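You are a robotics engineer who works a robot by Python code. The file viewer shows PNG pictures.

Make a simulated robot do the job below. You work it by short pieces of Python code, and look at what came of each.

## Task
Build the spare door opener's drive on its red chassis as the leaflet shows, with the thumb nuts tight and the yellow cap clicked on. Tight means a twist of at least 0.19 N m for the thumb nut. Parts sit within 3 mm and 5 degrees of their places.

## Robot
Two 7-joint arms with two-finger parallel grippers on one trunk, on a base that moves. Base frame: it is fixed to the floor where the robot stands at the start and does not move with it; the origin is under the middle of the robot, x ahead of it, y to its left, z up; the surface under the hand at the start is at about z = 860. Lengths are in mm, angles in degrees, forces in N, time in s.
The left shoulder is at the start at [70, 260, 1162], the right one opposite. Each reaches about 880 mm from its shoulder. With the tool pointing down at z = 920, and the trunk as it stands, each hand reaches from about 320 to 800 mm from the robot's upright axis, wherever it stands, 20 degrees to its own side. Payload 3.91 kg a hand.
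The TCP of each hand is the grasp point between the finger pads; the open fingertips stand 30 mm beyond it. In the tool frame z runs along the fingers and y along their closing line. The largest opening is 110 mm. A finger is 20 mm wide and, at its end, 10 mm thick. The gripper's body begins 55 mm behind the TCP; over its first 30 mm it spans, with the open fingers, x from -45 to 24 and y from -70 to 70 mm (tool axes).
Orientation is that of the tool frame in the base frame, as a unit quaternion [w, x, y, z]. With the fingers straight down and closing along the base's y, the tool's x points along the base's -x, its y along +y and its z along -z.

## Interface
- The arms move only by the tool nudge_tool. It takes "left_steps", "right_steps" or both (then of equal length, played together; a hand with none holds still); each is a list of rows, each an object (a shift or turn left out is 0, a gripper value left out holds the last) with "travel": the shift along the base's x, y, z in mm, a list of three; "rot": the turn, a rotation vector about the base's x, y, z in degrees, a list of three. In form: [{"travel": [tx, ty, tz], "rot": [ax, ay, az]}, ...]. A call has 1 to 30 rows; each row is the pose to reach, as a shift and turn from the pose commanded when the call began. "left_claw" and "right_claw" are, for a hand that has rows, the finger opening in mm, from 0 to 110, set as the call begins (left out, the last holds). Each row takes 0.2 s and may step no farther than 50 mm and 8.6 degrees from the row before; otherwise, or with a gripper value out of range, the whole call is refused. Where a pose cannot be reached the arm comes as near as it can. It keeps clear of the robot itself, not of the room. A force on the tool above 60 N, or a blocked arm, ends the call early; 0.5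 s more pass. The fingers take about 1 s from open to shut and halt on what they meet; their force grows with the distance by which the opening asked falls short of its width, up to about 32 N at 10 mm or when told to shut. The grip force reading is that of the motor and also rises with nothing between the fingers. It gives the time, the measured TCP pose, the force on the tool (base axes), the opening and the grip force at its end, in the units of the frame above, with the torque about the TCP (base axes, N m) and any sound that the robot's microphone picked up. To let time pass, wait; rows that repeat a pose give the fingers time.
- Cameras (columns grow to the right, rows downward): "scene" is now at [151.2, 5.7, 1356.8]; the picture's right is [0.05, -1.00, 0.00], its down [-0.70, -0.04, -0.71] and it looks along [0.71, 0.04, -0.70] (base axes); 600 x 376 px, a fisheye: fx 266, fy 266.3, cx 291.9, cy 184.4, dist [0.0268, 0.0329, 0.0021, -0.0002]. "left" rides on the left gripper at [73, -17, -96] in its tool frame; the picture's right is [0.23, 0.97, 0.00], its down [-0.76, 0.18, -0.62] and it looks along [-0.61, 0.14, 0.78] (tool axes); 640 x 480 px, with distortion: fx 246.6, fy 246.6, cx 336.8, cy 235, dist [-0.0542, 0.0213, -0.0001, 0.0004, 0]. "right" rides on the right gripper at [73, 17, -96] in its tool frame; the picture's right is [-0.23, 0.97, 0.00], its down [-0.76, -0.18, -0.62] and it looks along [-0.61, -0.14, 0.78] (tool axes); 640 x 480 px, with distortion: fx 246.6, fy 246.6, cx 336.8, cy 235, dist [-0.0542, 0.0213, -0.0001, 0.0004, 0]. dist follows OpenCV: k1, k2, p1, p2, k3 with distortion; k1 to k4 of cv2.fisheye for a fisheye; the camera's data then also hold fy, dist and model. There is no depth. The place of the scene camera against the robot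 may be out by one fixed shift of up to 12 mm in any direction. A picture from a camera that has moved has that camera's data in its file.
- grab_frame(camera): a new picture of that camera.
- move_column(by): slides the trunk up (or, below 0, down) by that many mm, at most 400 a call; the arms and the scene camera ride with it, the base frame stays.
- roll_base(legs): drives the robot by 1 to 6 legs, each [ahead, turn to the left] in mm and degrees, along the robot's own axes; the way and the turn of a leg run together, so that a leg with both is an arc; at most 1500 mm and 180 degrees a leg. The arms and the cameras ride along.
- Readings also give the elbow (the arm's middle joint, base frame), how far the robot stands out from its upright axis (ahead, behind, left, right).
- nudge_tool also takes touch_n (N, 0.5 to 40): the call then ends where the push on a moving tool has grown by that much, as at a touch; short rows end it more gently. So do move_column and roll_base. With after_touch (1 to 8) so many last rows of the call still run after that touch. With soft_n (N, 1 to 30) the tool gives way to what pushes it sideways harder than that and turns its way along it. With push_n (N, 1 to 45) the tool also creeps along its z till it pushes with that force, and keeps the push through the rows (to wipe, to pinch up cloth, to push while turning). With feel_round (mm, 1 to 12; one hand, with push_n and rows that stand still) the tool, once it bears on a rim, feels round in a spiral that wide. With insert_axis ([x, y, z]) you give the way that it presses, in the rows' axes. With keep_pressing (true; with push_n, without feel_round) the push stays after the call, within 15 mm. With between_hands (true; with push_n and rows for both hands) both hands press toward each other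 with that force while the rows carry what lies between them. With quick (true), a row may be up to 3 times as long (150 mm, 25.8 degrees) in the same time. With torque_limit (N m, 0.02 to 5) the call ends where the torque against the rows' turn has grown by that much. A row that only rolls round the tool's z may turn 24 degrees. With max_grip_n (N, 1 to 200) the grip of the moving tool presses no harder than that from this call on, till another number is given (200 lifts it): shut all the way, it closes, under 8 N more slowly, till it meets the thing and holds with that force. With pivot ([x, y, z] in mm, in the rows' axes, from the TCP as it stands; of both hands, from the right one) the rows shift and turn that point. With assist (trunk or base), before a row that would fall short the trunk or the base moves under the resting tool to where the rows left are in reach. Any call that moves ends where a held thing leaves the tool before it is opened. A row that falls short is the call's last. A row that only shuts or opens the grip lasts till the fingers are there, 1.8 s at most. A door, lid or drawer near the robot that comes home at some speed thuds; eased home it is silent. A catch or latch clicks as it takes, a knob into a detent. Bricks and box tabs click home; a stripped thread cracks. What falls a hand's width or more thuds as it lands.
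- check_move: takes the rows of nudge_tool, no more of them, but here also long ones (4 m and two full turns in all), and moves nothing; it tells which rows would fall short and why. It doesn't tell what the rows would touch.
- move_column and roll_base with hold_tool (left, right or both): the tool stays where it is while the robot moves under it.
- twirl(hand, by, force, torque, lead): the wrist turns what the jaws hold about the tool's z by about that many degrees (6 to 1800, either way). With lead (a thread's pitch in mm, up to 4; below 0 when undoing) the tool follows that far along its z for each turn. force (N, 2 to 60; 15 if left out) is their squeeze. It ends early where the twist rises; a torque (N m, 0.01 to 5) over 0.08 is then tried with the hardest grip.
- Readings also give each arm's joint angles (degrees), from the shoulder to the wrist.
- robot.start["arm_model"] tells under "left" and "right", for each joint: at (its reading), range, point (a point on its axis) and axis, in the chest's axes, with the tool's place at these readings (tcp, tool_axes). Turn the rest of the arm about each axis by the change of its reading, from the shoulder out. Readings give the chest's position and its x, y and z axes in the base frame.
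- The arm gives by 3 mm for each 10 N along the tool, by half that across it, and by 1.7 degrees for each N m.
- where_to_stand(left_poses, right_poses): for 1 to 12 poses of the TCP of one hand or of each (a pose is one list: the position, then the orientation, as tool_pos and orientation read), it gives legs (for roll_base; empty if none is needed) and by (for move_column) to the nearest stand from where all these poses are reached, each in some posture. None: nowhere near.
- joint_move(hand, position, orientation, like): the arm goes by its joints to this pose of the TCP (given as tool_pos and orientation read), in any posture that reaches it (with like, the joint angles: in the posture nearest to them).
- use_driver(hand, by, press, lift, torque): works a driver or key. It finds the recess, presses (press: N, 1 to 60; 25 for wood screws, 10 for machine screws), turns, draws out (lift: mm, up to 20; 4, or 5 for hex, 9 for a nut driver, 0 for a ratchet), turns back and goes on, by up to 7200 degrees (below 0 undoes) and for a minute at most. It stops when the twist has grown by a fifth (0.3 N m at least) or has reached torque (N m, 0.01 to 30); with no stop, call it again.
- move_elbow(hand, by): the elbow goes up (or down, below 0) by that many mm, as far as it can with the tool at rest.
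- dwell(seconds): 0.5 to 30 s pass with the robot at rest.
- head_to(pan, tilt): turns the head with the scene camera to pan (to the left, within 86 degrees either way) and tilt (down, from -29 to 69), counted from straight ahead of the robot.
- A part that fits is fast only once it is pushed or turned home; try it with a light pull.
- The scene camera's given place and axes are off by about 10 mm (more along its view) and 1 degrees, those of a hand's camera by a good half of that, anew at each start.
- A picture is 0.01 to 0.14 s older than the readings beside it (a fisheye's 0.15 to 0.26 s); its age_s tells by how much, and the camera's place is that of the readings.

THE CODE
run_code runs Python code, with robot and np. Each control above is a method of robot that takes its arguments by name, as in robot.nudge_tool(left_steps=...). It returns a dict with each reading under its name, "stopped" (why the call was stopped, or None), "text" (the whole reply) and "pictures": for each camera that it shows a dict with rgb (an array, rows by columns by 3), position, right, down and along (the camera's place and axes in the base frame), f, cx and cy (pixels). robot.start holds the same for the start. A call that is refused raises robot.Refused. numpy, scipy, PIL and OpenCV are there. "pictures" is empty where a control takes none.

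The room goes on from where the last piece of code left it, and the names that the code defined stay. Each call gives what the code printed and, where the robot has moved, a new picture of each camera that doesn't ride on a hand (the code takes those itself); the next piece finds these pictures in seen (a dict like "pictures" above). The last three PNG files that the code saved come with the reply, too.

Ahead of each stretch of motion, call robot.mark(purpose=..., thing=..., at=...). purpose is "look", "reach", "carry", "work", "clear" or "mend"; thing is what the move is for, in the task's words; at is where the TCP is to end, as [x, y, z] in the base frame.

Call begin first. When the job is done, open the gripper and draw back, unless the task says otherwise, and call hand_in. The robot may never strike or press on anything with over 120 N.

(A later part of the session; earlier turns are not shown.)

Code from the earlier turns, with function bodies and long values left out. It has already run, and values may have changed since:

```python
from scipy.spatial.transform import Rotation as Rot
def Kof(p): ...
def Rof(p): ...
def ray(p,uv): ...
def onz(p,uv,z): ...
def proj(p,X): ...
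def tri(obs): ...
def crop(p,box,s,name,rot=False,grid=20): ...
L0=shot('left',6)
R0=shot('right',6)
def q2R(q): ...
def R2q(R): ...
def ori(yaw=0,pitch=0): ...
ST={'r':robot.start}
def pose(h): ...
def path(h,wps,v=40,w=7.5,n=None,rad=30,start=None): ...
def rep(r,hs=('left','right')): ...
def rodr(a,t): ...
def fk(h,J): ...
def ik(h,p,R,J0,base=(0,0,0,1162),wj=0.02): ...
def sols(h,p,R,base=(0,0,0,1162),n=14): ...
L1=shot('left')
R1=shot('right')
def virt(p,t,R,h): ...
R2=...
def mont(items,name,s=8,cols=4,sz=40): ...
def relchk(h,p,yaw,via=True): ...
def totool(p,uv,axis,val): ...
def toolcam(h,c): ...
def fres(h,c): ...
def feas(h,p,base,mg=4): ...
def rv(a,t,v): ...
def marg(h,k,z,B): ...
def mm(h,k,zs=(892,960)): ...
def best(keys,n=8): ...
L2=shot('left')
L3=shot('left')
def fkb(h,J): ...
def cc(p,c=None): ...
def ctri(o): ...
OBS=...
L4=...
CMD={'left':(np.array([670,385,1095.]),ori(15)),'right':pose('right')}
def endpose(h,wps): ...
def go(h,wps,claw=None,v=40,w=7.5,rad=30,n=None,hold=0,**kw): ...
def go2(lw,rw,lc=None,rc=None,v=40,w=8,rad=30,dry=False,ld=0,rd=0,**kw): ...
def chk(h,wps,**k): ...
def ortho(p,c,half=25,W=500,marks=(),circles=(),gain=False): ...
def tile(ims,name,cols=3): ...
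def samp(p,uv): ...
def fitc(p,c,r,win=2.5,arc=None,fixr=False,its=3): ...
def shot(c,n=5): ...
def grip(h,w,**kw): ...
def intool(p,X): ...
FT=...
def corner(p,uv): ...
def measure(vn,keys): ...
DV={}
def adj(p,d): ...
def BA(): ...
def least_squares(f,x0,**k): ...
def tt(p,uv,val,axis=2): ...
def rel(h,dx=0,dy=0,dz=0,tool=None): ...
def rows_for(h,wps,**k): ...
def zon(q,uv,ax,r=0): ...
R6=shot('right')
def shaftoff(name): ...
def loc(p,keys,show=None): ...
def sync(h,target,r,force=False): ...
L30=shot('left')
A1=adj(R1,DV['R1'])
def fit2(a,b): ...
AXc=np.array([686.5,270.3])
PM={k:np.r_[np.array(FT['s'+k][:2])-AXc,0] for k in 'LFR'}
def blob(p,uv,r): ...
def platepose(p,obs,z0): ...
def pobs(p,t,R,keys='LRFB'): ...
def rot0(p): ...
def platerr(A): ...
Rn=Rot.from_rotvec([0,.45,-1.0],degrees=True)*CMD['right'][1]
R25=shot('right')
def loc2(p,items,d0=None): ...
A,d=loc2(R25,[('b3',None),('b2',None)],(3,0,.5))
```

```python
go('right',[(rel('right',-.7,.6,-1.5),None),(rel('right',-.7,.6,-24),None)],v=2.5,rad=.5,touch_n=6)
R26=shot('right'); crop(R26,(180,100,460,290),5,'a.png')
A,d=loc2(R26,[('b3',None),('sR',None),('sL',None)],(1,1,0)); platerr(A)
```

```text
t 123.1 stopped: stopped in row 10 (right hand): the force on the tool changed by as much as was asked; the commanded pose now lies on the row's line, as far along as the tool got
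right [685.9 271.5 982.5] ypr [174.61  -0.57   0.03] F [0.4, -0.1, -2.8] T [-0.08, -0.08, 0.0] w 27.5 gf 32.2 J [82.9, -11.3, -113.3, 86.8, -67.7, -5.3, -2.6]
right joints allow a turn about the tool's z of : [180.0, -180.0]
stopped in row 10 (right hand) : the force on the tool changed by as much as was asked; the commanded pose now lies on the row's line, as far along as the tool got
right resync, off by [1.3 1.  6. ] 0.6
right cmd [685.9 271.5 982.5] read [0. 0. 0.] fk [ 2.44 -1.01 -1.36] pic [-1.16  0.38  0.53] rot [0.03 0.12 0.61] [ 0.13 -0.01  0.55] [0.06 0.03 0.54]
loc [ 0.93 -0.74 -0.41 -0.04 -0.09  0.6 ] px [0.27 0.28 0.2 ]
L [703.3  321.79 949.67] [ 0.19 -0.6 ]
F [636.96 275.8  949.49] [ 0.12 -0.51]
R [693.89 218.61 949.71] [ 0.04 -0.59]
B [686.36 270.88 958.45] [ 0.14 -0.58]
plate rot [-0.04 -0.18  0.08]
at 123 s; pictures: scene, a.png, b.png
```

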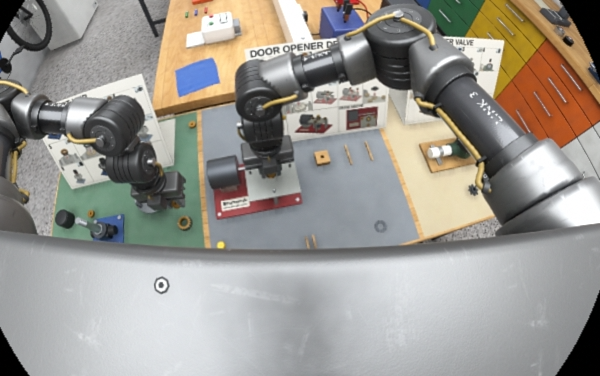

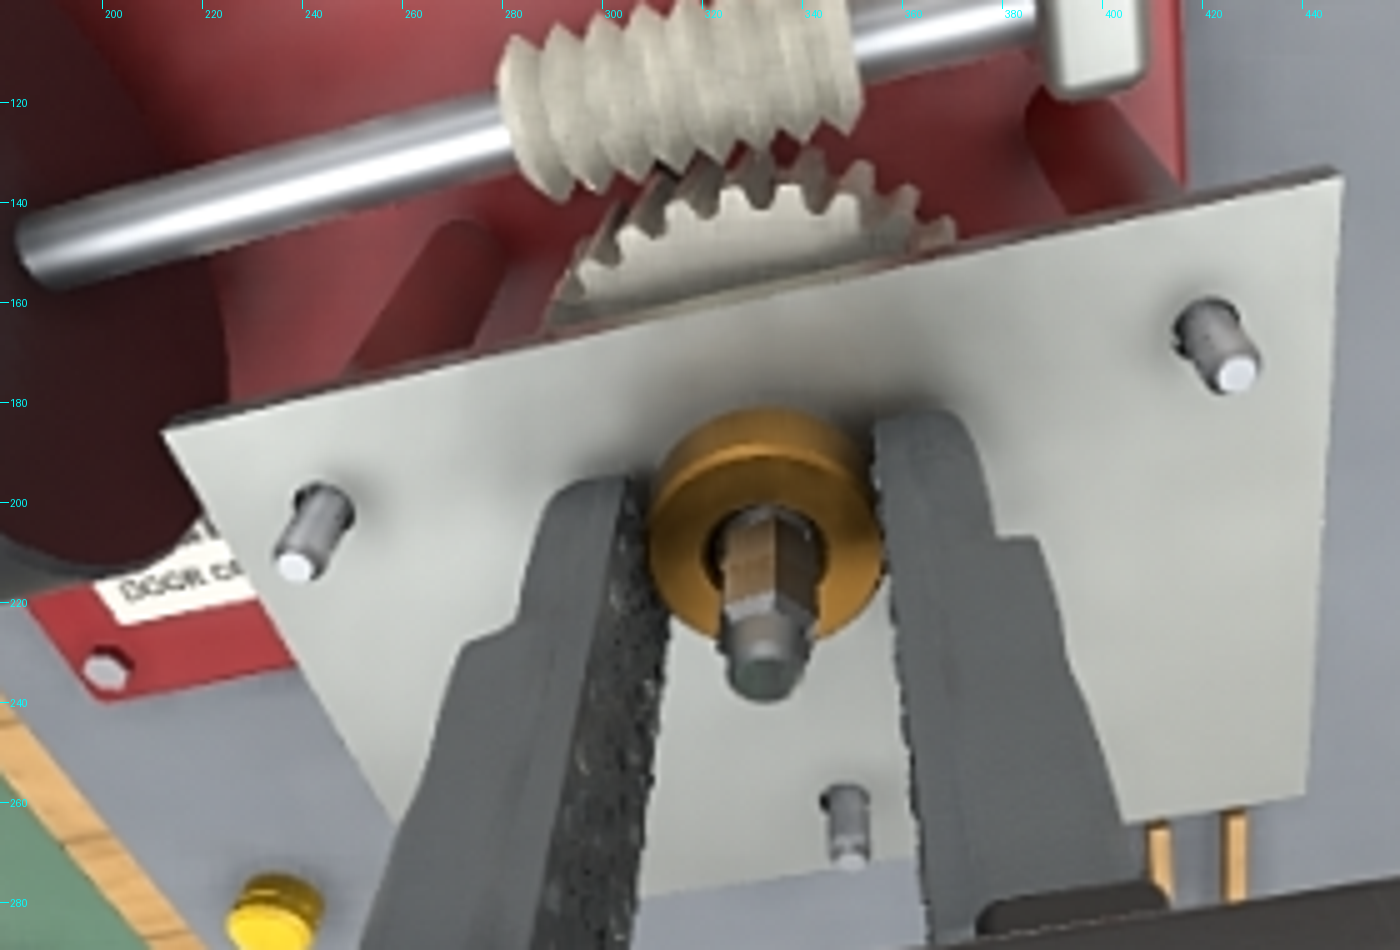

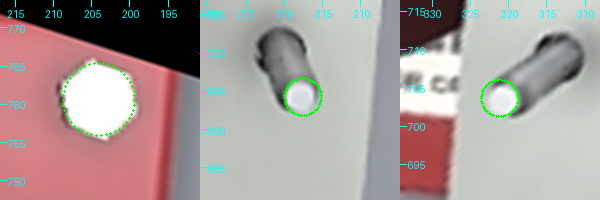

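```python
M,e=ctri([(adj(R6,DV['R6']),(232,173.5)),(A1,(595.5,147))]);print('motor face centre',M,e)
q=cc(A1); nrm_=np.array([np.sin(np.radians(5.2)),np.cos(np.radians(5.2)),0])
for uv in [(628,137),(620,120),(620,163)]:
    d=ray(q,uv)[0]; X=q['position']+d*((M-q['position'])@nrm_)/(d@nrm_); print(X,np.linalg.norm(X-M))
print('face from stud L',(M-FT['sL'][:3])@nrm_)
SP=ctri([(R0,(127.3,183)),(R1,(12,50.5))]);print(SP);SP=SP[0]
CMD['right']=(np.array([684.6,270.5,981.5]),CMD['right'][1])
robot.mark(purpose='clear',thing='top plate',at=[685,270,1030])
grip('right',42)
robot.mark(purpose='carry',thing='thumb nut',at=[637,275,996])
go2([((640,330,1025),None),((637,275.3,1025),None),((637,275.3,1003),None)],[(rel('right',0,0,55),None),((560,0,1035),ori(145)),((SP[0],SP[1],1010),ori(120)),((SP[0],SP[1],935),None)],v=38,rad=18,ld=5)
L39=shot('left');R27=shot('right'); crop(L39,(180,40,500,280),4,'a.png');crop(R27,(250,120,420,250),6,'c.png')
A,d=loc2(L39,[('sR',None),('sL',None),('b1',None)],np.mean([L39['read'][0],L39['pic'][0]],0)-L39['tcp']); print(A['tcp'],FT['sF'][:3]-A['tcp'])
```

```text
motor face centre [736.73 350.24 927.9 ] [array([-0.3,  1.5]), array([-1.5,  0.5])]
[714.83 352.23 959.02] 38.10756486371592
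[700.97 353.49 940.09] 37.924870293378156
[742.08 349.75 967.74] 40.20224719620694
face from stud L 31.939041900867487
(array([ 485.31, -351.91,  867.53]), [array([ 0.1, -0. ]), array([-0.1,  0. ])])
t 123.7 stopped: None
right [684.5 271.3 982.3] ypr [174.61  -0.57   0.03] F [0.0, 0.2, 0.7] T [-0.01, 0.03, 0.04] w 42.6 gf 0.1 J [82.9, -11.3, -113.3, 86.8, -67.8, -5.4, -2.5]
left_mean force : [0.29, 0.01, -0.43]
right_mean force : [0.16, 0.14, -0.92]
right joints allow a turn about the tool's z of : [180.0, -180.0]
t 128.5 stopped: None
left [ 633.7  272.2 1003. ] ypr [169.79  -0.12  -0.1 ] F [-0.8, 0.1, -0.7] T [0.02, -0.02, 0.01] w 23.4 gf 31.9 J [85.4, 1.7, -113.9, 114.0, -69.6, -13.6, 27.0]
right [ 486.6 -354.2  936.3] ypr [120.41  -0.16  -0.04] F [0.2, 0.2, 0.0] T [0.0, -0.02, -0.01] w 42.6 gf 0.1 J [81.4, 69.4, -123.6, 82.3, -48.3, 2.3, -32.2]
left joints allow a turn about the tool's z of : [200.0, -140.0]
right joints allow a turn about the tool's z of : [210.0, -140.0]
left cmd [ 637.   275.3 1003. ] read [-3.3 -3.1  0. ] fk [-1.   -4.11 -0.95] pic [-3.7  -1.7  -0.81] rot [ 0.12  0.1  -0.21] [ 0.12  0.15 -0.23] [ 0.12  0.15 -0.2 ]
right cmd [ 485.31 -351.91  935.  ] read [ 1.29 -2.29  1.3 ] fk [ 6.01 -3.17 -0.15] pic [ 2.02 -1.31  1.36] rot [0.16 0.04 0.41] [ 0.21 -0.01  0.4 ] [ 0.22 -0.05  0.3 ]
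loc [-3.27 -3.29 -0.82  0.15 -0.17 -0.05] px [0.23 0.23 0.9 ]
[ 633.73  272.01 1002.18] [  3.35   3.29 -39.69]
at 129 s; pictures: scene, a.png, c.png, b.png
```

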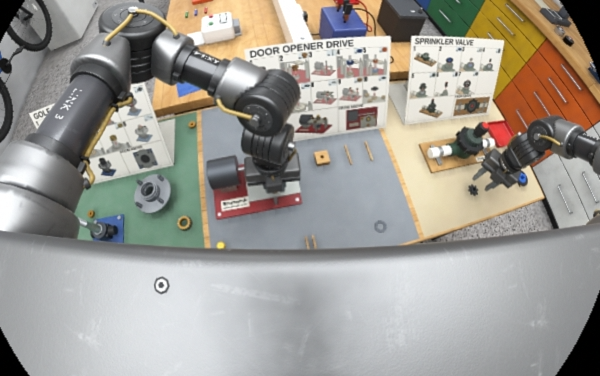

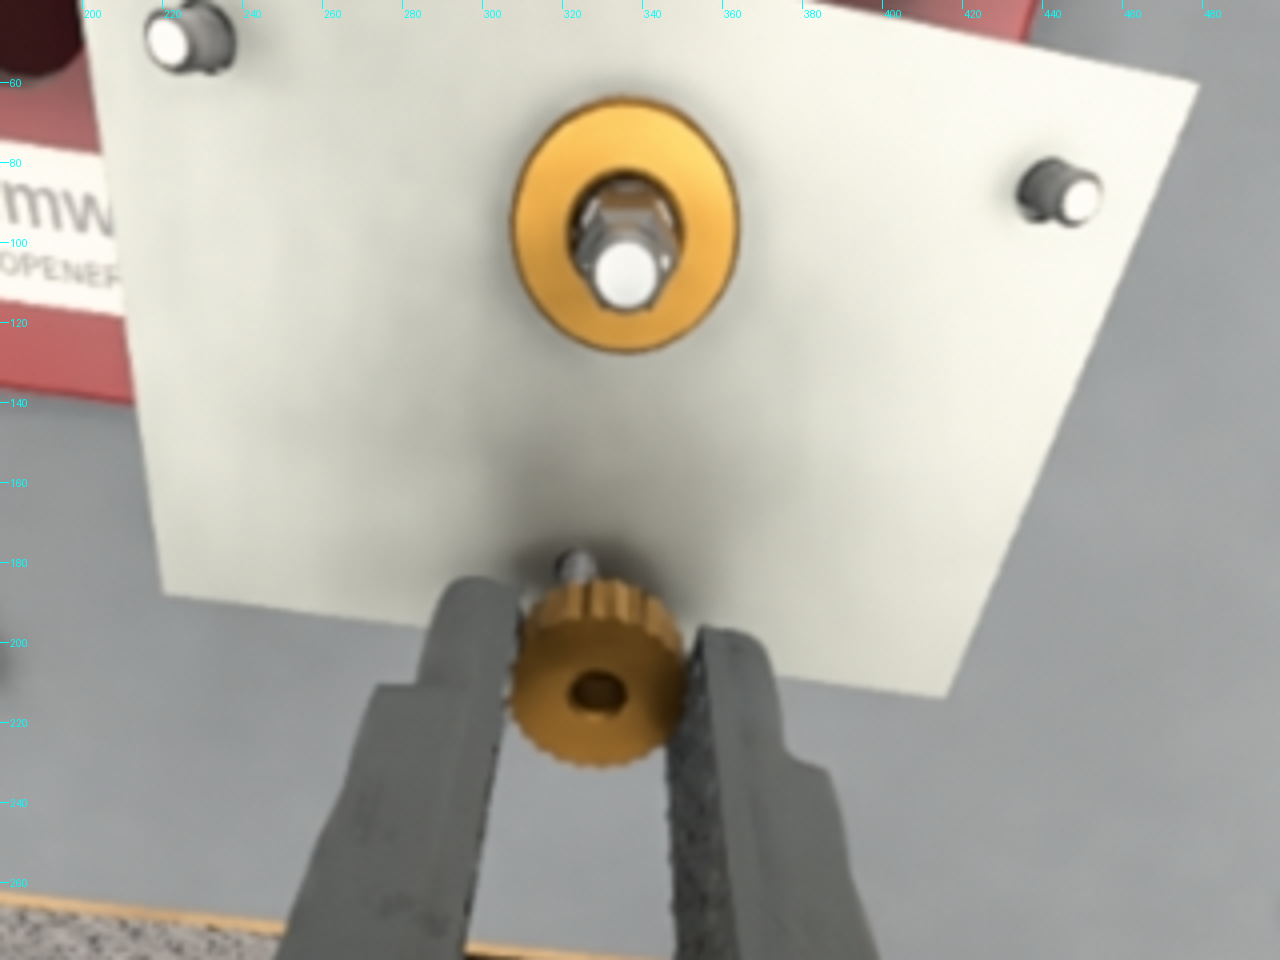

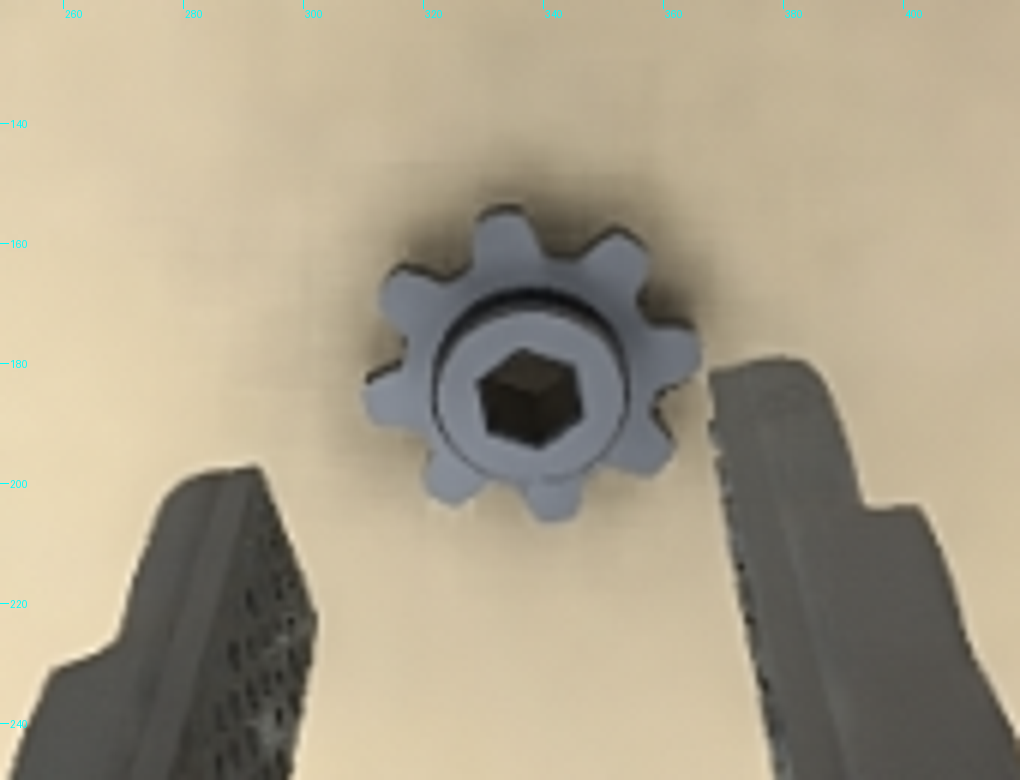

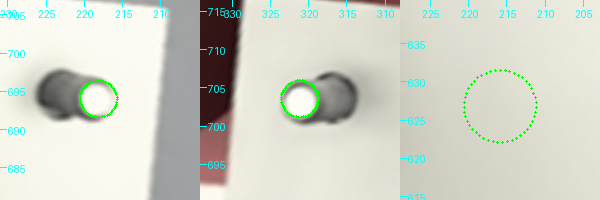

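```python
def d0(p): return np.mean([p['read'][0],p['pic'][0]-[0,1.2,0],p['fk'][0]-[2.9,-1,-1.1]],0)-p['tcp']
A,d=loc2(L39,[('sR',None),('sL',None)],d0(L39)); e=(FT['sF'][:3]-A['tcp'])[:2]; print(e)
f=fitc(A,(686.4,270.6,958.3),13.8); FT['pb']=list(f[:4]); print(f); f=fitc(A,(686.4,270.6,982),3.1); FT['tip']=list(f[:4]); print(f)
n=fitc(L39,L39['tcp']-[0,0,22],12.2,arc=[(115,230)],fixr=True); print(intool(L39,n))
go('left',[(rel('left',e[0],e[1],-3),None)],n=2)
L40=shot('left',3); A,d=loc2(L40,[('sR',None),('sL',None),('pb',None)],d0(L40)); e=(FT['sF'][:3]-A['tcp'])[:2]; print(e,A['tcp'])
crop(L40,(280,150,380,250),7,'a.png',grid=10)
```

```text
loc [-3.11 -3.2  -0.27  0.12  0.14 -0.1 ] px [0.15 0.16]
[3.19 3.2 ]
[685.78 270.71 958.3   13.75   0.13]
[686.18 270.93 982.     3.06   0.05]
[ 0.33  0.15 22.  ]
t 129.2 stopped: None
left [ 636.4  275.7 1001.1] ypr [169.79  -0.11   0.01] F [0.7, -0.4, -0.5] T [0.02, 0.01, 0.01] w 23.4 gf 32.6 J [85.2, 2.6, -114.2, 113.9, -69.3, -14.0, 26.1]
left joints allow a turn about the tool's z of : [200.0, -140.0]
left cmd [ 640.19  278.5  1000.  ] read [-3.79 -2.8   1.1 ] fk [ 0.31 -3.2  -0.52] pic [-3.26 -1.13  1.21] rot [ 0.01  0.11 -0.21] [ 0.06  0.06 -0.1 ] [ 0.26  0.25 -0.15]
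loc [-2.11 -2.34  0.3   0.09  0.16  0.05] px [0.42 0.16 0.37]
[-1.01 -0.86] [ 638.09  276.16 1000.3 ]
at 129 s; pictures: scene, b.png, a.png
```

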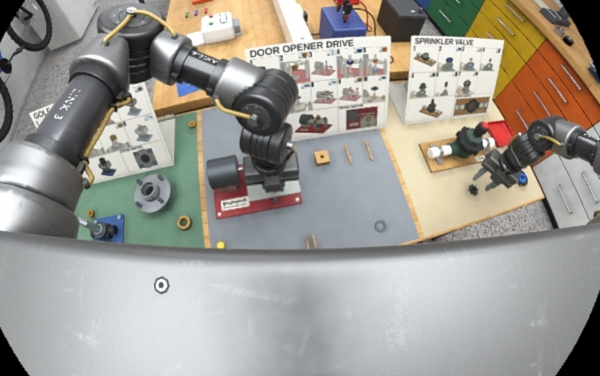

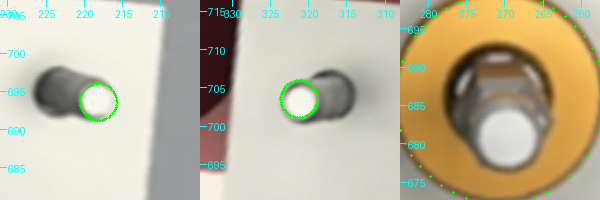

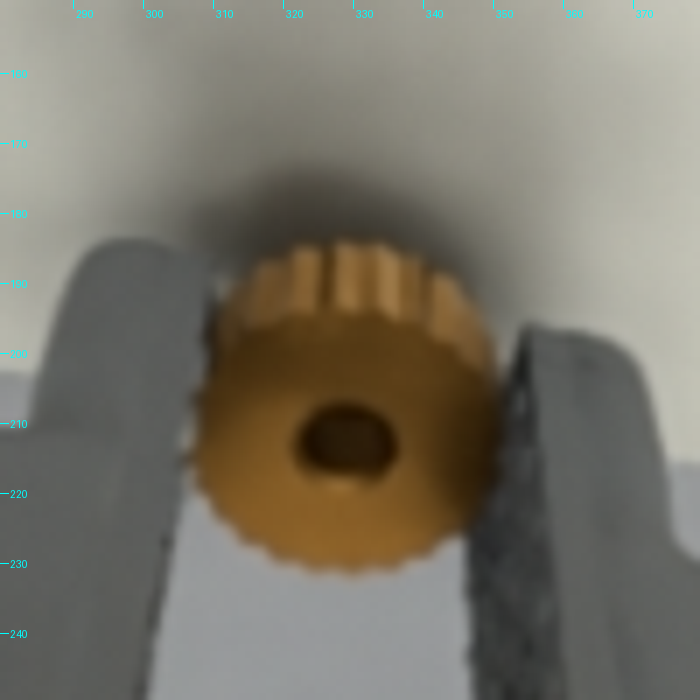

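```python
def down(h,dx,dy,dz,touch=4,v=2,first=1.5):
    t=rel(h,dx,dy,dz); z0=CMD[h][0][2]; za=fkb(h,ST['r'][h+'_joint angles'])[0][2]; zr=pose(h)[0][2]; R=CMD[h][1]
    r=go(h,[(rel(h,dx,dy,-first),None),(t,None)],v=v,rad=.5,touch_n=touch)
    if r['stopped']:
        t[2]=z0+(fkb(h,r[h+'_joint angles'])[0][2]-za+pose(h)[0][2]-zr)/2; CMD[h]=(t,R); print('went',t[2]-z0)
    return r
down('left',-1,-.7,-18)
L41=shot('left',3); A,d=loc2(L41,[('sR',None),('sL',None),('pb',None)],d0(L41)); e=(FT['sF'][:3]-A['tcp'])[:2]; print(e,A['tcp'])
crop(L41,(280,150,380,250),7,'a.png',grid=10)
```

```text
t 131.2 stopped: stopped in row 7 (left hand): the force on the tool changed by as much as was asked; the commanded pose now lies on the row's line, as far along as the tool got
left [635.6 275.8 990.5] ypr [169.79  -0.11   0.01] F [-0.6, 0.6, 1.1] T [-0.02, -0.02, 0.01] w 23.4 gf 32.1 J [83.9, 2.3, -114.9, 112.7, -68.8, -15.0, 25.2]
left joints allow a turn about the tool's z of : [200.0, -150.0]
stopped in row 7 (left hand) : the force on the tool changed by as much as was asked; the commanded pose now lies on the row's line, as far along as the tool got
left resync, off by [-3.59 -2.    8.5 ] 0.2
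went -10.536354900395963
left cmd [639.19 277.8  989.46] read [-3.59 -2.    1.04] fk [-0.41 -3.26 -0.46] pic [-3.32 -1.62  0.14] rot [ 0.01  0.11 -0.21] [ 0.08  0.1  -0.15] [ 0.15  0.16 -0.23]
loc [-2.43 -2.14  0.67  0.05  0.13 -0.13] px [0.14 0.12 0.21]
[ 0.32 -0.37] [636.76 275.66 990.13]
at 131 s; pictures: scene, b.png, a.png
```

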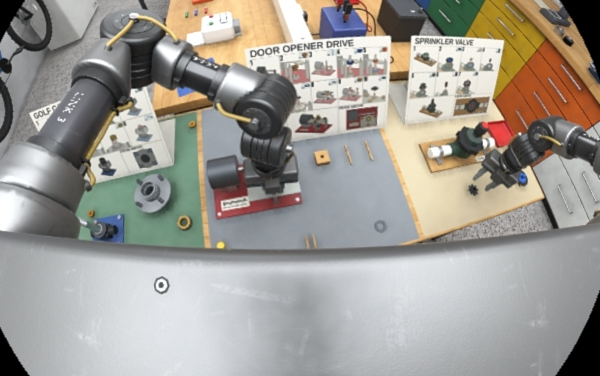

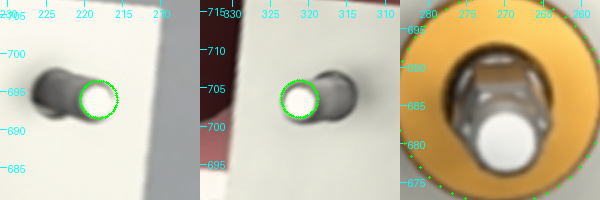

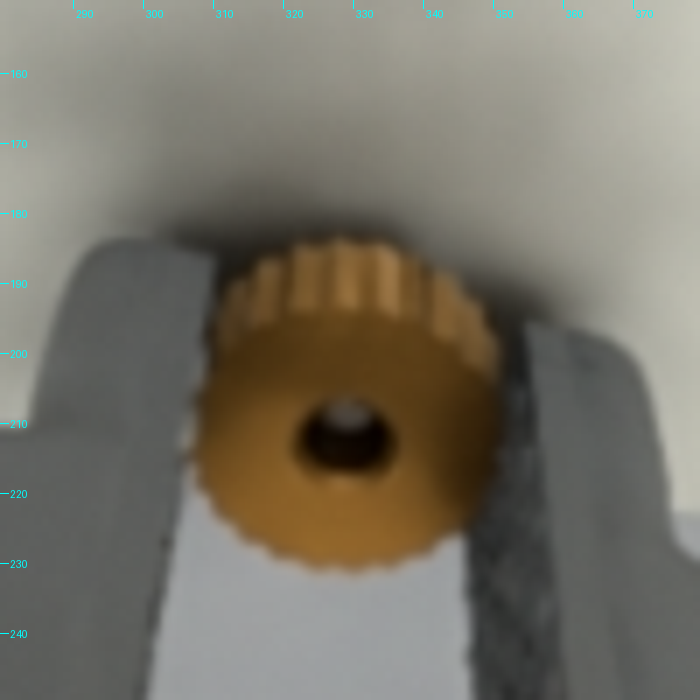

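```python
robot.mark(purpose='work',thing='thumb nut',at=[637,275,983])
r=rep(robot.twirl(hand='left',by=720,force=15,torque=.3,lead=1.0),('left',)); print(r['text'][-900:])
def resync(h):
    p,R=pose(h); f=fkb(h,ST['r'][h+'_joint angles'])[0]-[2.9,-1,-1.1]; CMD[h]=((p+f)/2,R)
resync('left')
L42=shot('left',4); crop(L42,(180,40,500,280),4,'a.png')
```

```text
t 157.6 stopped: None
left [636.2 275.3 988.9] ypr [-10.78  -0.54   0.4 ] F [-0.8, -0.2, 0.1] T [0.01, -0.02, 0.01] w 37.6 gf 0.0 J [80.7, 3.2, -110.8, 112.2, -74.2, -17.0, -155.8]
left_mean force : [0.11, 0.62, -0.84]
right_mean force : [0.15, -0.35, 0.11]
fingers rolled : 720.0
strokes : 5
.2, 0.1]
left_mean force: [0.11, 0.62, -0.84]
left_wrist_torque: [0.01, -0.02, 0.01]
left_grip_width: 37.6
left_grip_force: 0.0
left_joint angles: [80.7, 3.2, -110.8, 112.2, -74.2, -17.0, -155.8]
left_elbow: [771.9, 450.5, 1323.9]
right_tool_pos: [487.0, -354.0, 936.4]
right_orientation: [-0.001, 0.868, -0.497, -0.001]
right_contact_force: [0.0, 0.8, -0.2]
right_mean force: [0.15, -0.35, 0.11]
right_wrist_torque: [0.0, 0.05, -0.02]
right_grip_width: 42.6
right_grip_force: 0.1
right_joint angles: [81.4, 69.5, -123.5, 82.4, -48.3, 2.3, -32.2]
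right_elbow: [313.7, -309.2, 1357.3]
trunk travel left (down, up): [-908.0, 32.0]
robot x, y, heading: [278.1, 331.8, -16.4]
stands out: [515.0, 284.0, 329.0, 688.0]
chest position: [273.0, 335.1, 1398.4]
chest axes: [[0.9589, -0.2836, -0.0001], [0.2836, 0.9589, 0.0], [0.0001, -0.0001, 1.0]]
head pan, tilt: [0.0, 67.1]
fingers rolled: 720.0
strokes: 5
left cmd [636.51 275.4  988.95] read [-0.31 -0.1  -0.05] fk [ 3.21 -0.9  -1.05] pic [ 0.52  0.5  -1.43] rot [0. 0. 0.] [-0.02 -0.12  0.04] [-0.18 -0.02 -0.02]
at 158 s; pictures: scene, a.png
```

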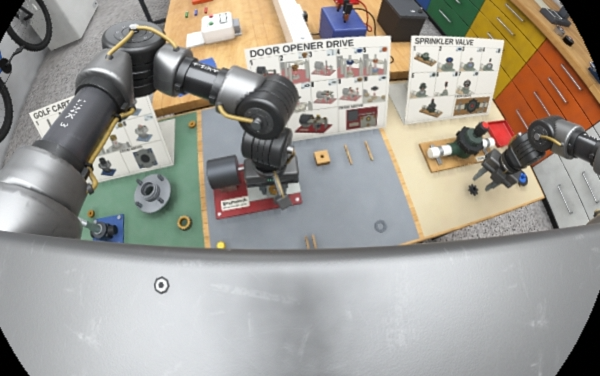

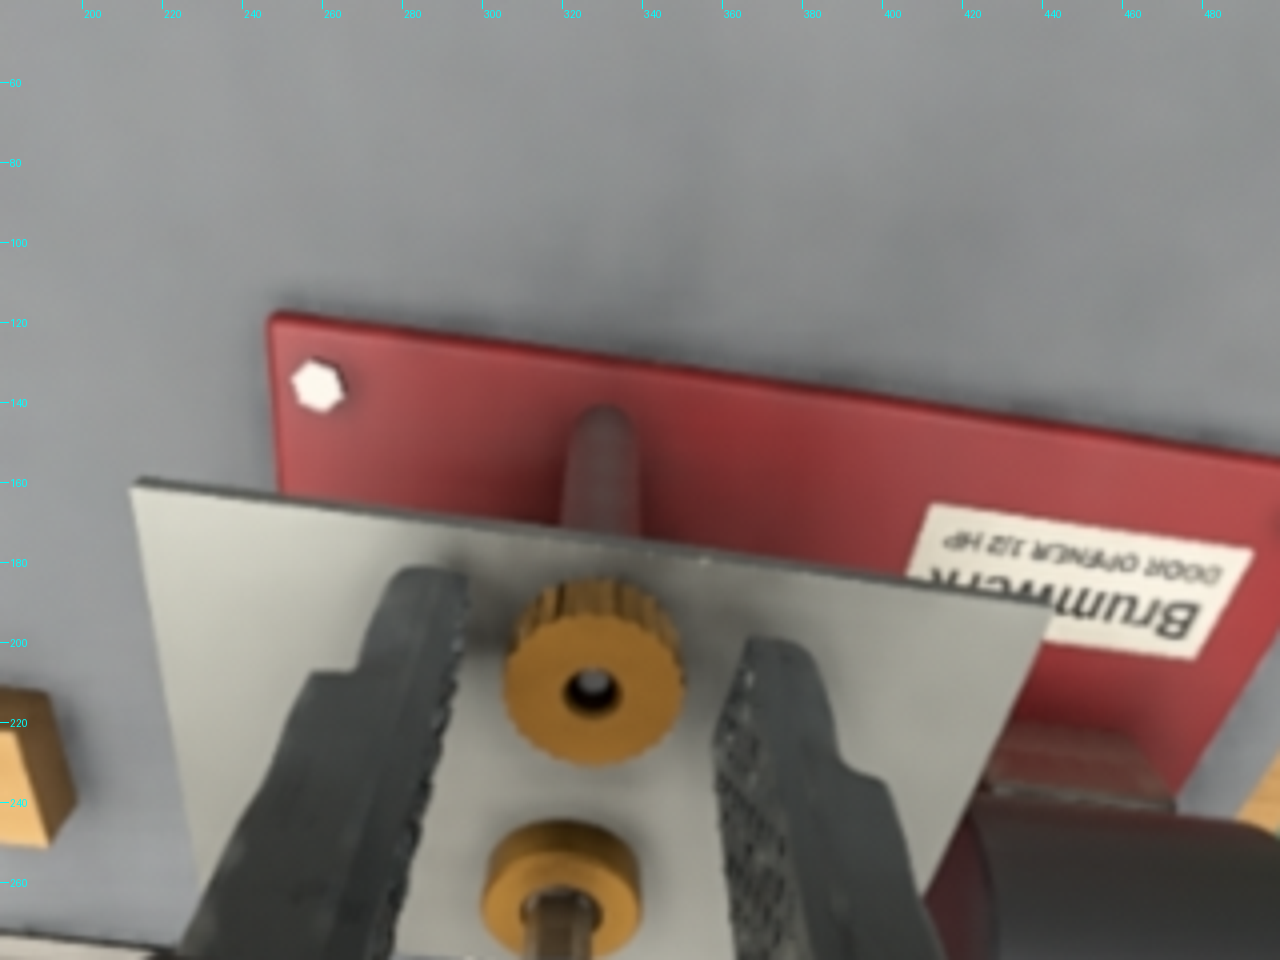

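```python
r=rep(robot.twirl(hand='left',by=1800,force=15,torque=.3,lead=1.0),('left',)); print(r['text'][-250:])
resync('left')
L43=shot('left',4); crop(L43,(240,140,420,280),5,'a.png')
```

```text
t 202.6 stopped: the twist at the wrist rose to the torque asked for
left [636.4 273.5 987.2] ypr [152.82   0.03  -0.83] F [0.0, 0.3, -0.5] T [-0.02, -0.02, 0.0] w 37.4 gf 0.1 J [73.8, 5.0, -101.6, 110.6, -84.4, -19.6, 5.8]
left_mean force : [0.17, 0.54, -0.18]
right_mean force : [0.2, 0.07, 0.15]
fingers rolled : 737.0
strokes : 8
hest position: [273.0, 334.7, 1398.3]
chest axes: [[0.9589, -0.2836, -0.0002], [0.2836, 0.9589, 0.0004], [0.0001, -0.0004, 1.0]]
head pan, tilt: [0.0, 67.1]
fingers rolled: 737.0
strokes: 8
stopped: the twist at the wrist rose to the torque asked for
left cmd [636.38 274.43 987.36] read [ 0.02 -0.93 -0.16] fk [ 2.88 -0.07 -0.94] pic [-0.47  0.96 -0.52] rot [0. 0. 0.] [-0.03  0.03  0.11] [0.02 0.09 0.08]
at 203 s; pictures: scene, a.png
```

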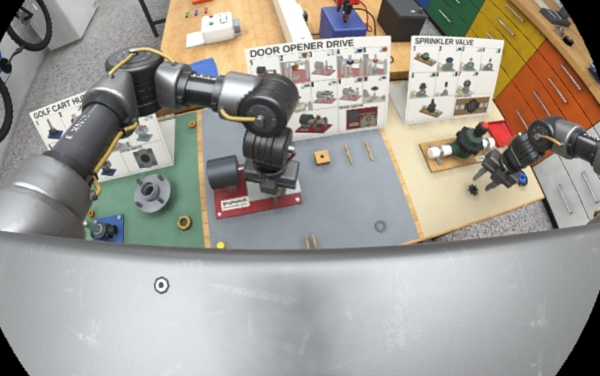

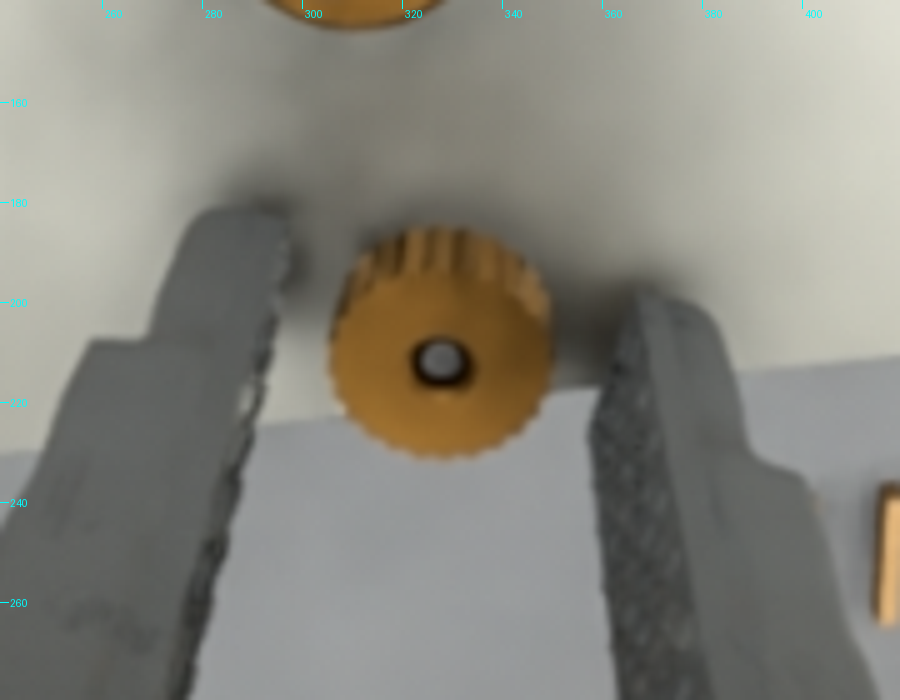

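```python
A,d=loc2(L43,[('sR',None),('sL',None),('pb',None),('sF',None)],d0(L43)); q=cc(A); ax=np.array(FT['sF'][:2])
for z in (961,963,965): print(fitc(A,(*ax,z),12.2,arc=[(60,270)]),fitc(A,(*ax,z),3.7,win=1))
print('near top',zon(q,(328,193.7),ax,12.1),'near bottom',zon(q,(328,184.8),ax,12.1))
print('plate corners',onz(cc(adj(L39,np.array([-3.11,-3.2,-.27,.12,.14,-.1]))),[(220,187.7),(415.8,213.5),(479.5,60.3)],949.4)-[*AXc,0],PM['c2'],PM['c3'],PM['c4'])
NB=ctri(OBS['nutB']+[(L4,(523,291.5))]);print(NB)
NC=ctri(OBS['nutC']+[(L30,(108,96))]);print(NC)
crop(L3,(0,0,640,340),2,'a.png',grid=50)
```

```text
loc [ 0.84 -0.07  0.12  0.03 -0.02  0.01] px [0.19 0.29 0.77 0.58]
[635.06 275.93 961.    12.5    0.09] [636.72 275.79 961.     2.65   0.15]
[636.29 275.51 963.    12.28   0.09] [636.87 275.22 963.     3.54   0.05]
[637.51 275.1  965.    12.07   0.09] [638.02 274.83 965.     3.44   0.08]
near top [648.7  271.89 964.78] near bottom [648.84 272.28 954.72]
plate corners [[-56.94  72.79 949.4 ]
 [-69.65 -58.39 949.4 ]
 [ 19.24 -67.55 949.4 ]] [-56.69  71.44   0.  ] [-68.43 -58.54   0.  ] [ 19.6  -66.82   0.  ]
(array([768.22, 878.02, 869.51]), [array([0.2, 0.6]), array([-0.9, -1. ]), array([-0.2,  0.7]), array([ 0.9, -0.3])])
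(array([982.96, 476.13, 871.08]), [array([ 0.2, -0.1]), array([-0.2, -0.9]), array([-0.1,  0.5]), array([-1.2,  0.3])])
at 203 s; pictures: b.png, a.png
```

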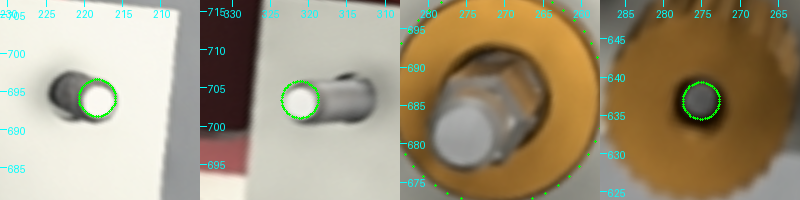

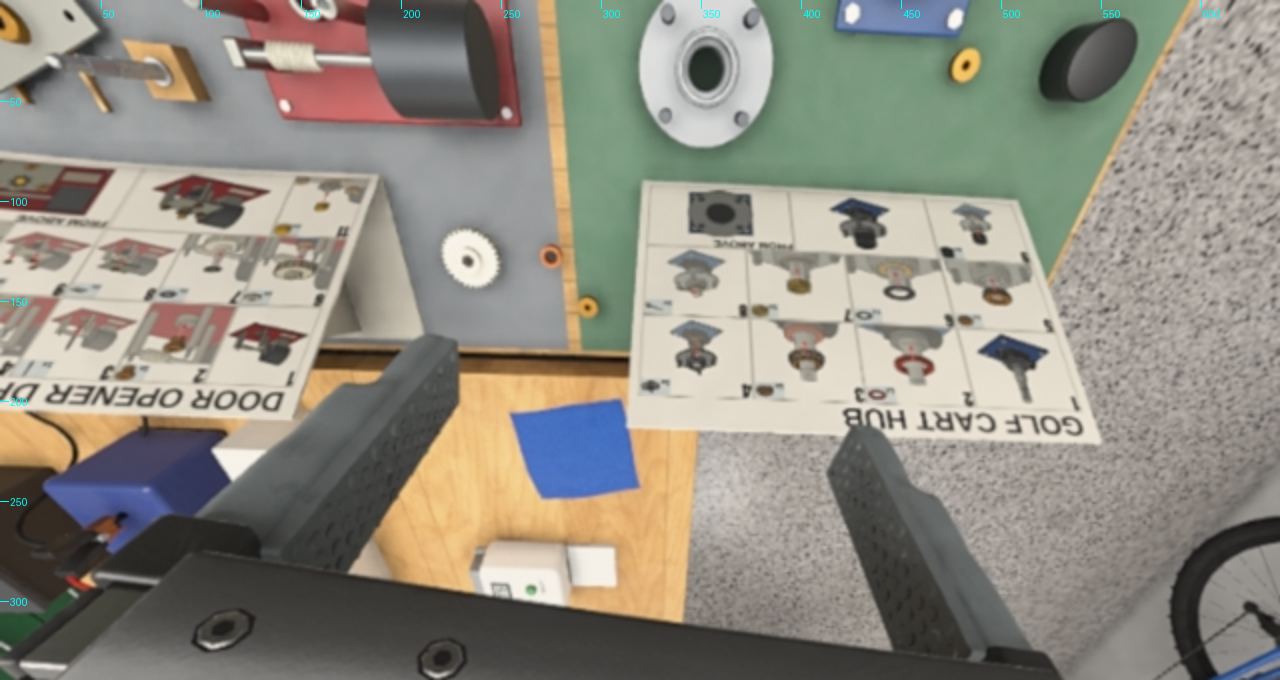

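```python
A42,d=loc(L42,'b1 l1 l2 l3 sF'); A39=adj(L39,np.array([-3.11,-3.2,-.27,.12,.14,-.1])); A43=A
mont([(L42,(213,160),16),(L42,(443,189),16),(L39,(220,188),16),(L39,(416,213),16),(L42,(328,200),70),(R2,(164,99),30),(R2,(82,88),30),(L30,(111,95),70)],'a.png',s=9)
print(ctri([(A42,(212.3,161.7)),(A39,(415.8,213.5))]),ctri([(A42,(442.5,190.8)),(A39,(220,187.7))]))
for z in (964,966,968): print(fitc(A42,(*ax,z),12.2,arc=[(-110,100)]))
print(zon(cc(A42),(328,192.5),ax,12.1),zon(cc(A42),(328,184),ax,12.1))
for z in (958,960,962): print(z,fitc(A42,(686,270.7,z),13.8,arc=[(50,120),(230,300)]),fitc(A39,(686,270.7,z),13.8))
```

```text
loc [ 0.49  0.18 -0.01 -0.12 -0.02  0.02] px [0.13 0.12 0.05 0.14 0.1 ]
(array([617.2 , 212.  , 950.03]), [array([ 0.3, -0. ]), array([0.2, 0.1])]) (array([629.84, 342.51, 949.73]), [array([0.6, 0.2]), array([ 0.6, -0.1])])
[638.8  275.19 964.    12.33   0.06]
[637.46 275.21 966.    12.12   0.06]
[636.13 275.23 968.    11.91   0.06]
[624.98 275.09 965.95] [624.97 274.88 956.56]
958 [687.44 270.76 958.    14.29   0.1 ] [685.74 270.72 958.    13.79   0.14]
960 [685.38 270.84 960.    14.05   0.1 ] [686.05 270.73 960.    13.58   0.14]
962 [683.28 270.94 962.    13.82   0.09] [686.37 270.74 962.    13.38   0.14]
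at 203 s; pictures: a.png
```

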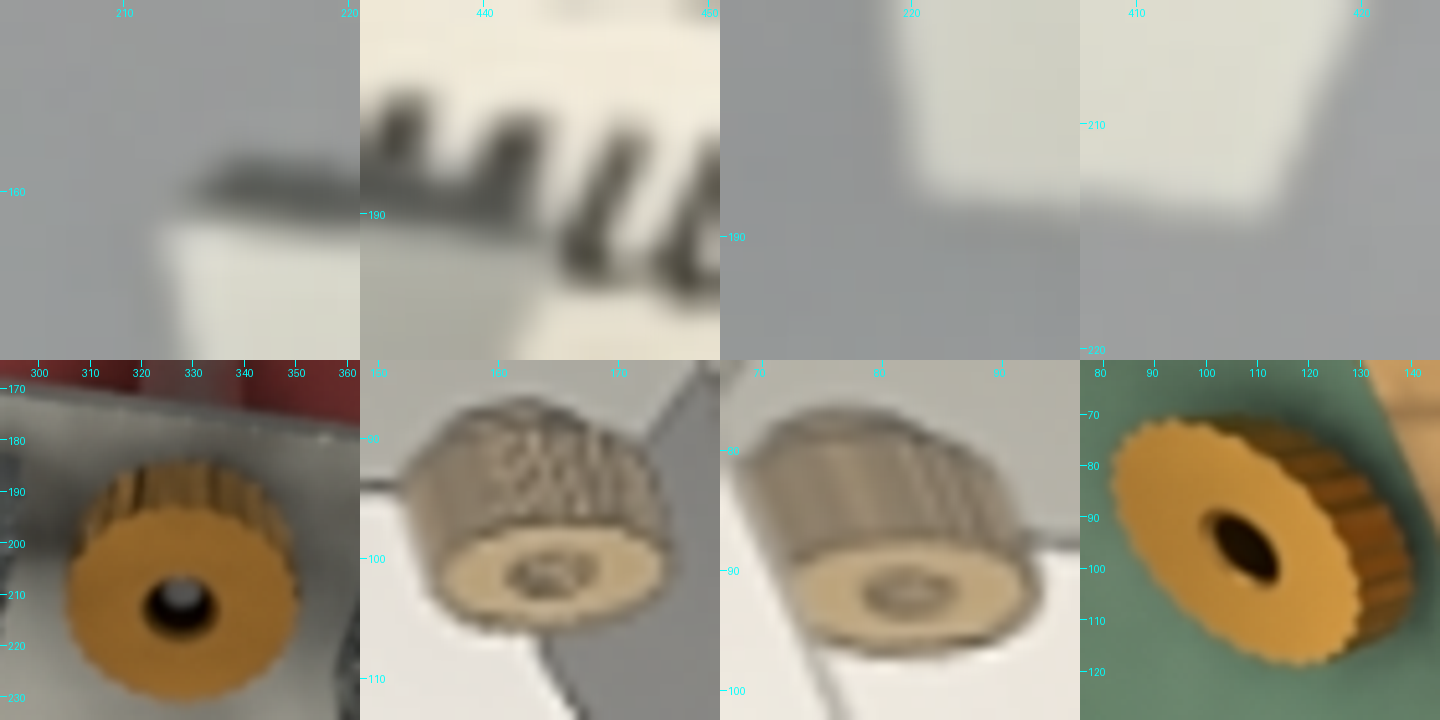

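```python
sp=ctri([(L0,(535,314)),(L1,(629,238)),(L2,(524,168)),(L4,(603,319))]);print(sp)
print('golf leaflet',onz(cc(L3),[(322,90),(509,100)],860),ctri([(L3,(314,214)),(L2,(358,293))]))
assert sp[0][2]<1020 and np.hypot(sp[0][0]-768,sp[0][1]-878)>80
robot.mark(purpose='reach',thing='second thumb nut',at=[768,878,893])
go('left',[((636.4,274.4,1040),None),((730,600,1065),ori(190)),((768,878,1060),ori(220)),((768,878,932),None)],claw=40,v=40,rad=20)
L44=shot('left'); crop(L44,(0,0,640,340),2,'a.png',grid=50); n=fitc(L44,(768,878,871.5),12.2,arc=[(120,340)],win=4,its=4); print(n,fitc(L44,n[:3],3.6,win=1.5))
```

```text
(array([687.04, 816.64, 996.27]), [array([2.1, 1.1]), array([0. , 0.4]), array([-1.5,  0.4]), array([-0.2, -1.7])])
golf leaflet [[852.61 559.76 860.  ]
 [891.61 980.14 860.  ]] (array([1005.01,  545.04, 1119.26]), [array([ 0.5, -0.7]), array([-0.5,  0.5])])
t 207.3 stopped: None
left [766.9 877.2 933.5] ypr [-140.12   -0.15    0.07] F [0.2, -0.8, -0.5] T [-0.02, 0.01, 0.01] w 40.4 gf 0.0 J [77.6, 80.6, -122.9, 82.7, -44.8, 3.3, -29.7]
left joints allow a turn about the tool's z of : [140.0, -200.0]
left cmd [768. 878. 932.] read [-1.1 -0.8  1.5] fk [ 2.02 -1.1  -0.79] pic [-1.    1.7   0.77] rot [-0.15  0.07 -0.12] [-0.16 -0.06 -0.19] [-0.15  0.15 -0.24]
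[769.13 876.15 871.5   12.3    0.06] [769.12 876.2  871.5    3.75   0.06]
at 207 s; pictures: scene, a.png
```

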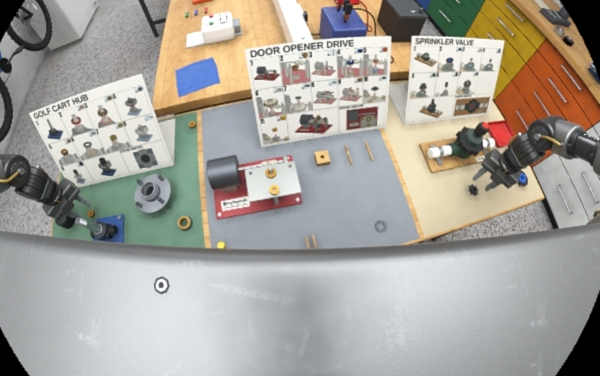

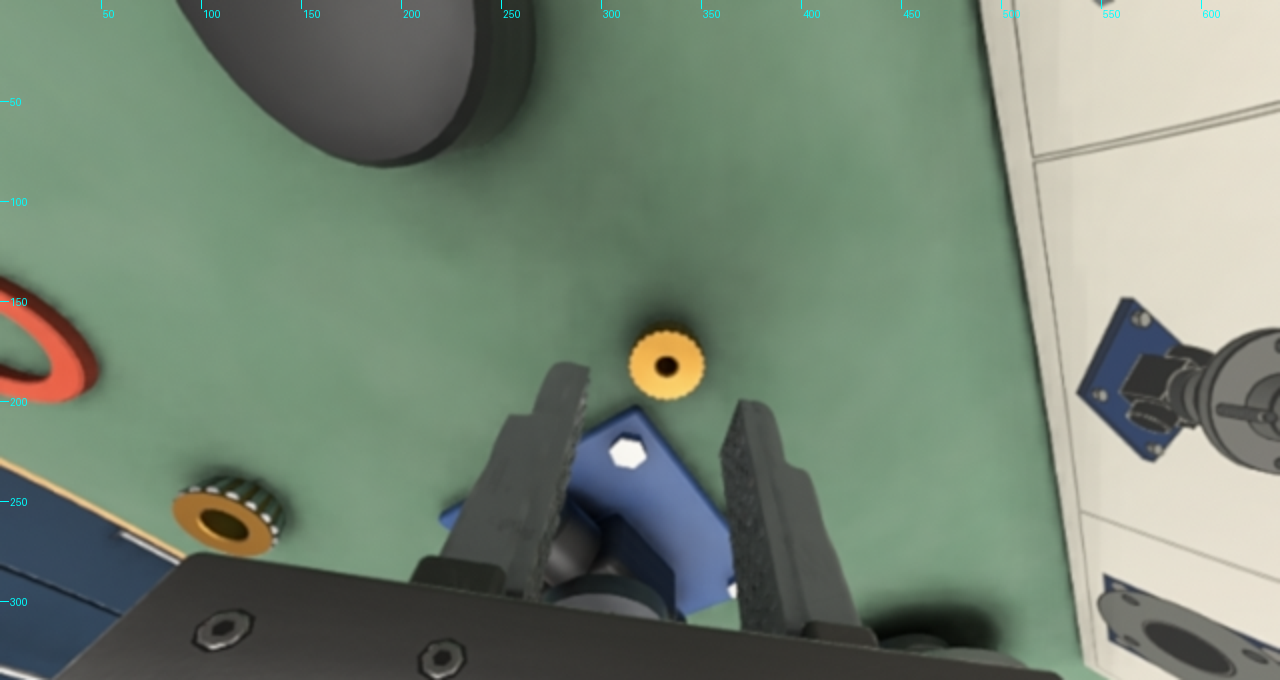

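```python
def nutin(p,z=22):
    a=np.degrees(np.arctan2(*(p['R'].apply([-1,0,0])[[1,0]])))
    n=fitc(p,p['tcp']+p['R'].apply([0,0,z]),3.6,win=3,its=5); o=fitc(p,n[:3],12.2,arc=[(a-55,a+65)],fixr=True)
    col=samp(p,proj(cc(p),[n[:3],n[:3]+p['R'].apply([-8,0,0])])); ok=col[1,0]>1.8*col[1,2] and abs(n[3]-3.6)<.7 and np.linalg.norm(n[:2]-o[:2])<1
    e=(intool(p,n)+intool(p,o))[:2]/2; print('nut',intool(p,n),n[3],intool(p,o),col.round(),ok); return e,ok
def picknut(x,y,z=893):
    go('left',[((x,y,z),None)],v=15)
    p=shot('left',3); crop(p,(250,140,410,260),5,'a.png'); e,ok=nutin(p); assert ok and np.linalg.norm(e)<4
    r=go('left',[(rel('left',tool=e*.9),None)],claw=0,hold=3); assert 22<r['left_grip_width']<26
    return nutin(shot('left',3))[0]
en=picknut(769.1,876.2)
robot.mark(purpose='carry',thing='second thumb nut',at=[694,218,990])
go('left',[(rel('left',0,0,160),None),((735,600,1055),ori(195)),((694,218,1040),ori(170)),((694,218,1003),None)],v=40,rad=20)
L45=shot('left',4); crop(L45,(100,0,500,300),3,'c.png'); en,_=nutin(L45)
A,d=loc2(L45,[('sL',None),('tip',None),('b3',None)],d0(L45)); print(A['tcp'],FT['sR'][:3]-A['tcp'])
```

```text
t 208.4 stopped: None
left [770.9 876.5 892.8] ypr [-140.12   -0.08    0.22] F [0.3, -0.7, -0.4] T [-0.01, 0.0, 0.01] w 40.4 gf 0.0 J [70.2, 75.7, -123.7, 77.3, -36.9, 5.5, -27.9]
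left joints allow a turn about the tool's z of : [150.0, -200.0]
left cmd [769.1 876.2 893. ] read [ 1.8  0.3 -0.2] fk [ 3.16 -0.74 -1.67] pic [-0.27  0.56 -1.41] rot [-0.22 -0.08 -0.12] [-0.21 -0.13 -0.21] [-0.15  0.04 -0.2 ]
nut [-2.89 -0.68 22.  ] 3.9160242565174483 [-3.15 -0.78 22.  ] [[ 13.   7.   1.]
 [240. 179.  81.]] True
t 209.2 stopped: None
left [766.8 874.7 893.2] ypr [-140.12   -0.08    0.22] F [0.4, -0.5, -0.4] T [-0.02, -0.01, 0.0] w 23.2 gf 31.6 J [70.1, 76.0, -123.7, 78.0, -36.9, 5.0, -27.8]
left_mean force : [-0.43, -0.07, 0.21]
right_mean force : [0.0, -0.09, -0.21]
left joints allow a turn about the tool's z of : [150.0, -200.0]
left cmd [766.6  874.95 893.  ] read [ 0.2  -0.25  0.2 ] fk [ 2.2  -0.15 -2.02] pic [-0.18  1.8  -0.67] rot [-0.22 -0.08 -0.12] [-0.13 -0.01 -0.25] [-0.1   0.03 -0.22]
nut [-0.39  0.33 22.  ] 3.918095574958249 [-0.72  0.32 22.  ] [[ 17.   8.   2.]
 [230. 171.  77.]] True
t 214.1 stopped: None
left [ 694.1  219.4 1006.9] ypr [169.67   0.15   0.33] F [-0.6, 0.5, -0.1] T [0.0, 0.01, -0.01] w 23.2 gf 31.7 J [87.2, -1.0, -112.9, 96.8, -67.4, -5.7, 13.5]
left joints allow a turn about the tool's z of : [200.0, -160.0]
left cmd [ 694.  218. 1003.] read [0.1 1.4 3.9] fk [3.07 0.37 4.52] pic [-0.39  2.19  2.91] rot [-0.35 -0.08 -0.33] [-0.28 -0.19 -0.23] [-0.32 -0.17 -0.3 ]
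nut [-0.3   0.37 22.  ] 4.038065244442405 [-0.32  0.28 22.  ] [[ 52.  31.   8.]
 [153. 107.  44.]] True
loc [ 0.96  2.03  2.83 -0.33 -0.22 -0.23] px [0.17 0.17 0.18]
[ 694.96  220.03 1005.83] [ -1.03  -2.01 -43.34]
at 214 s; pictures: scene, a.png, c.png, b.png
```

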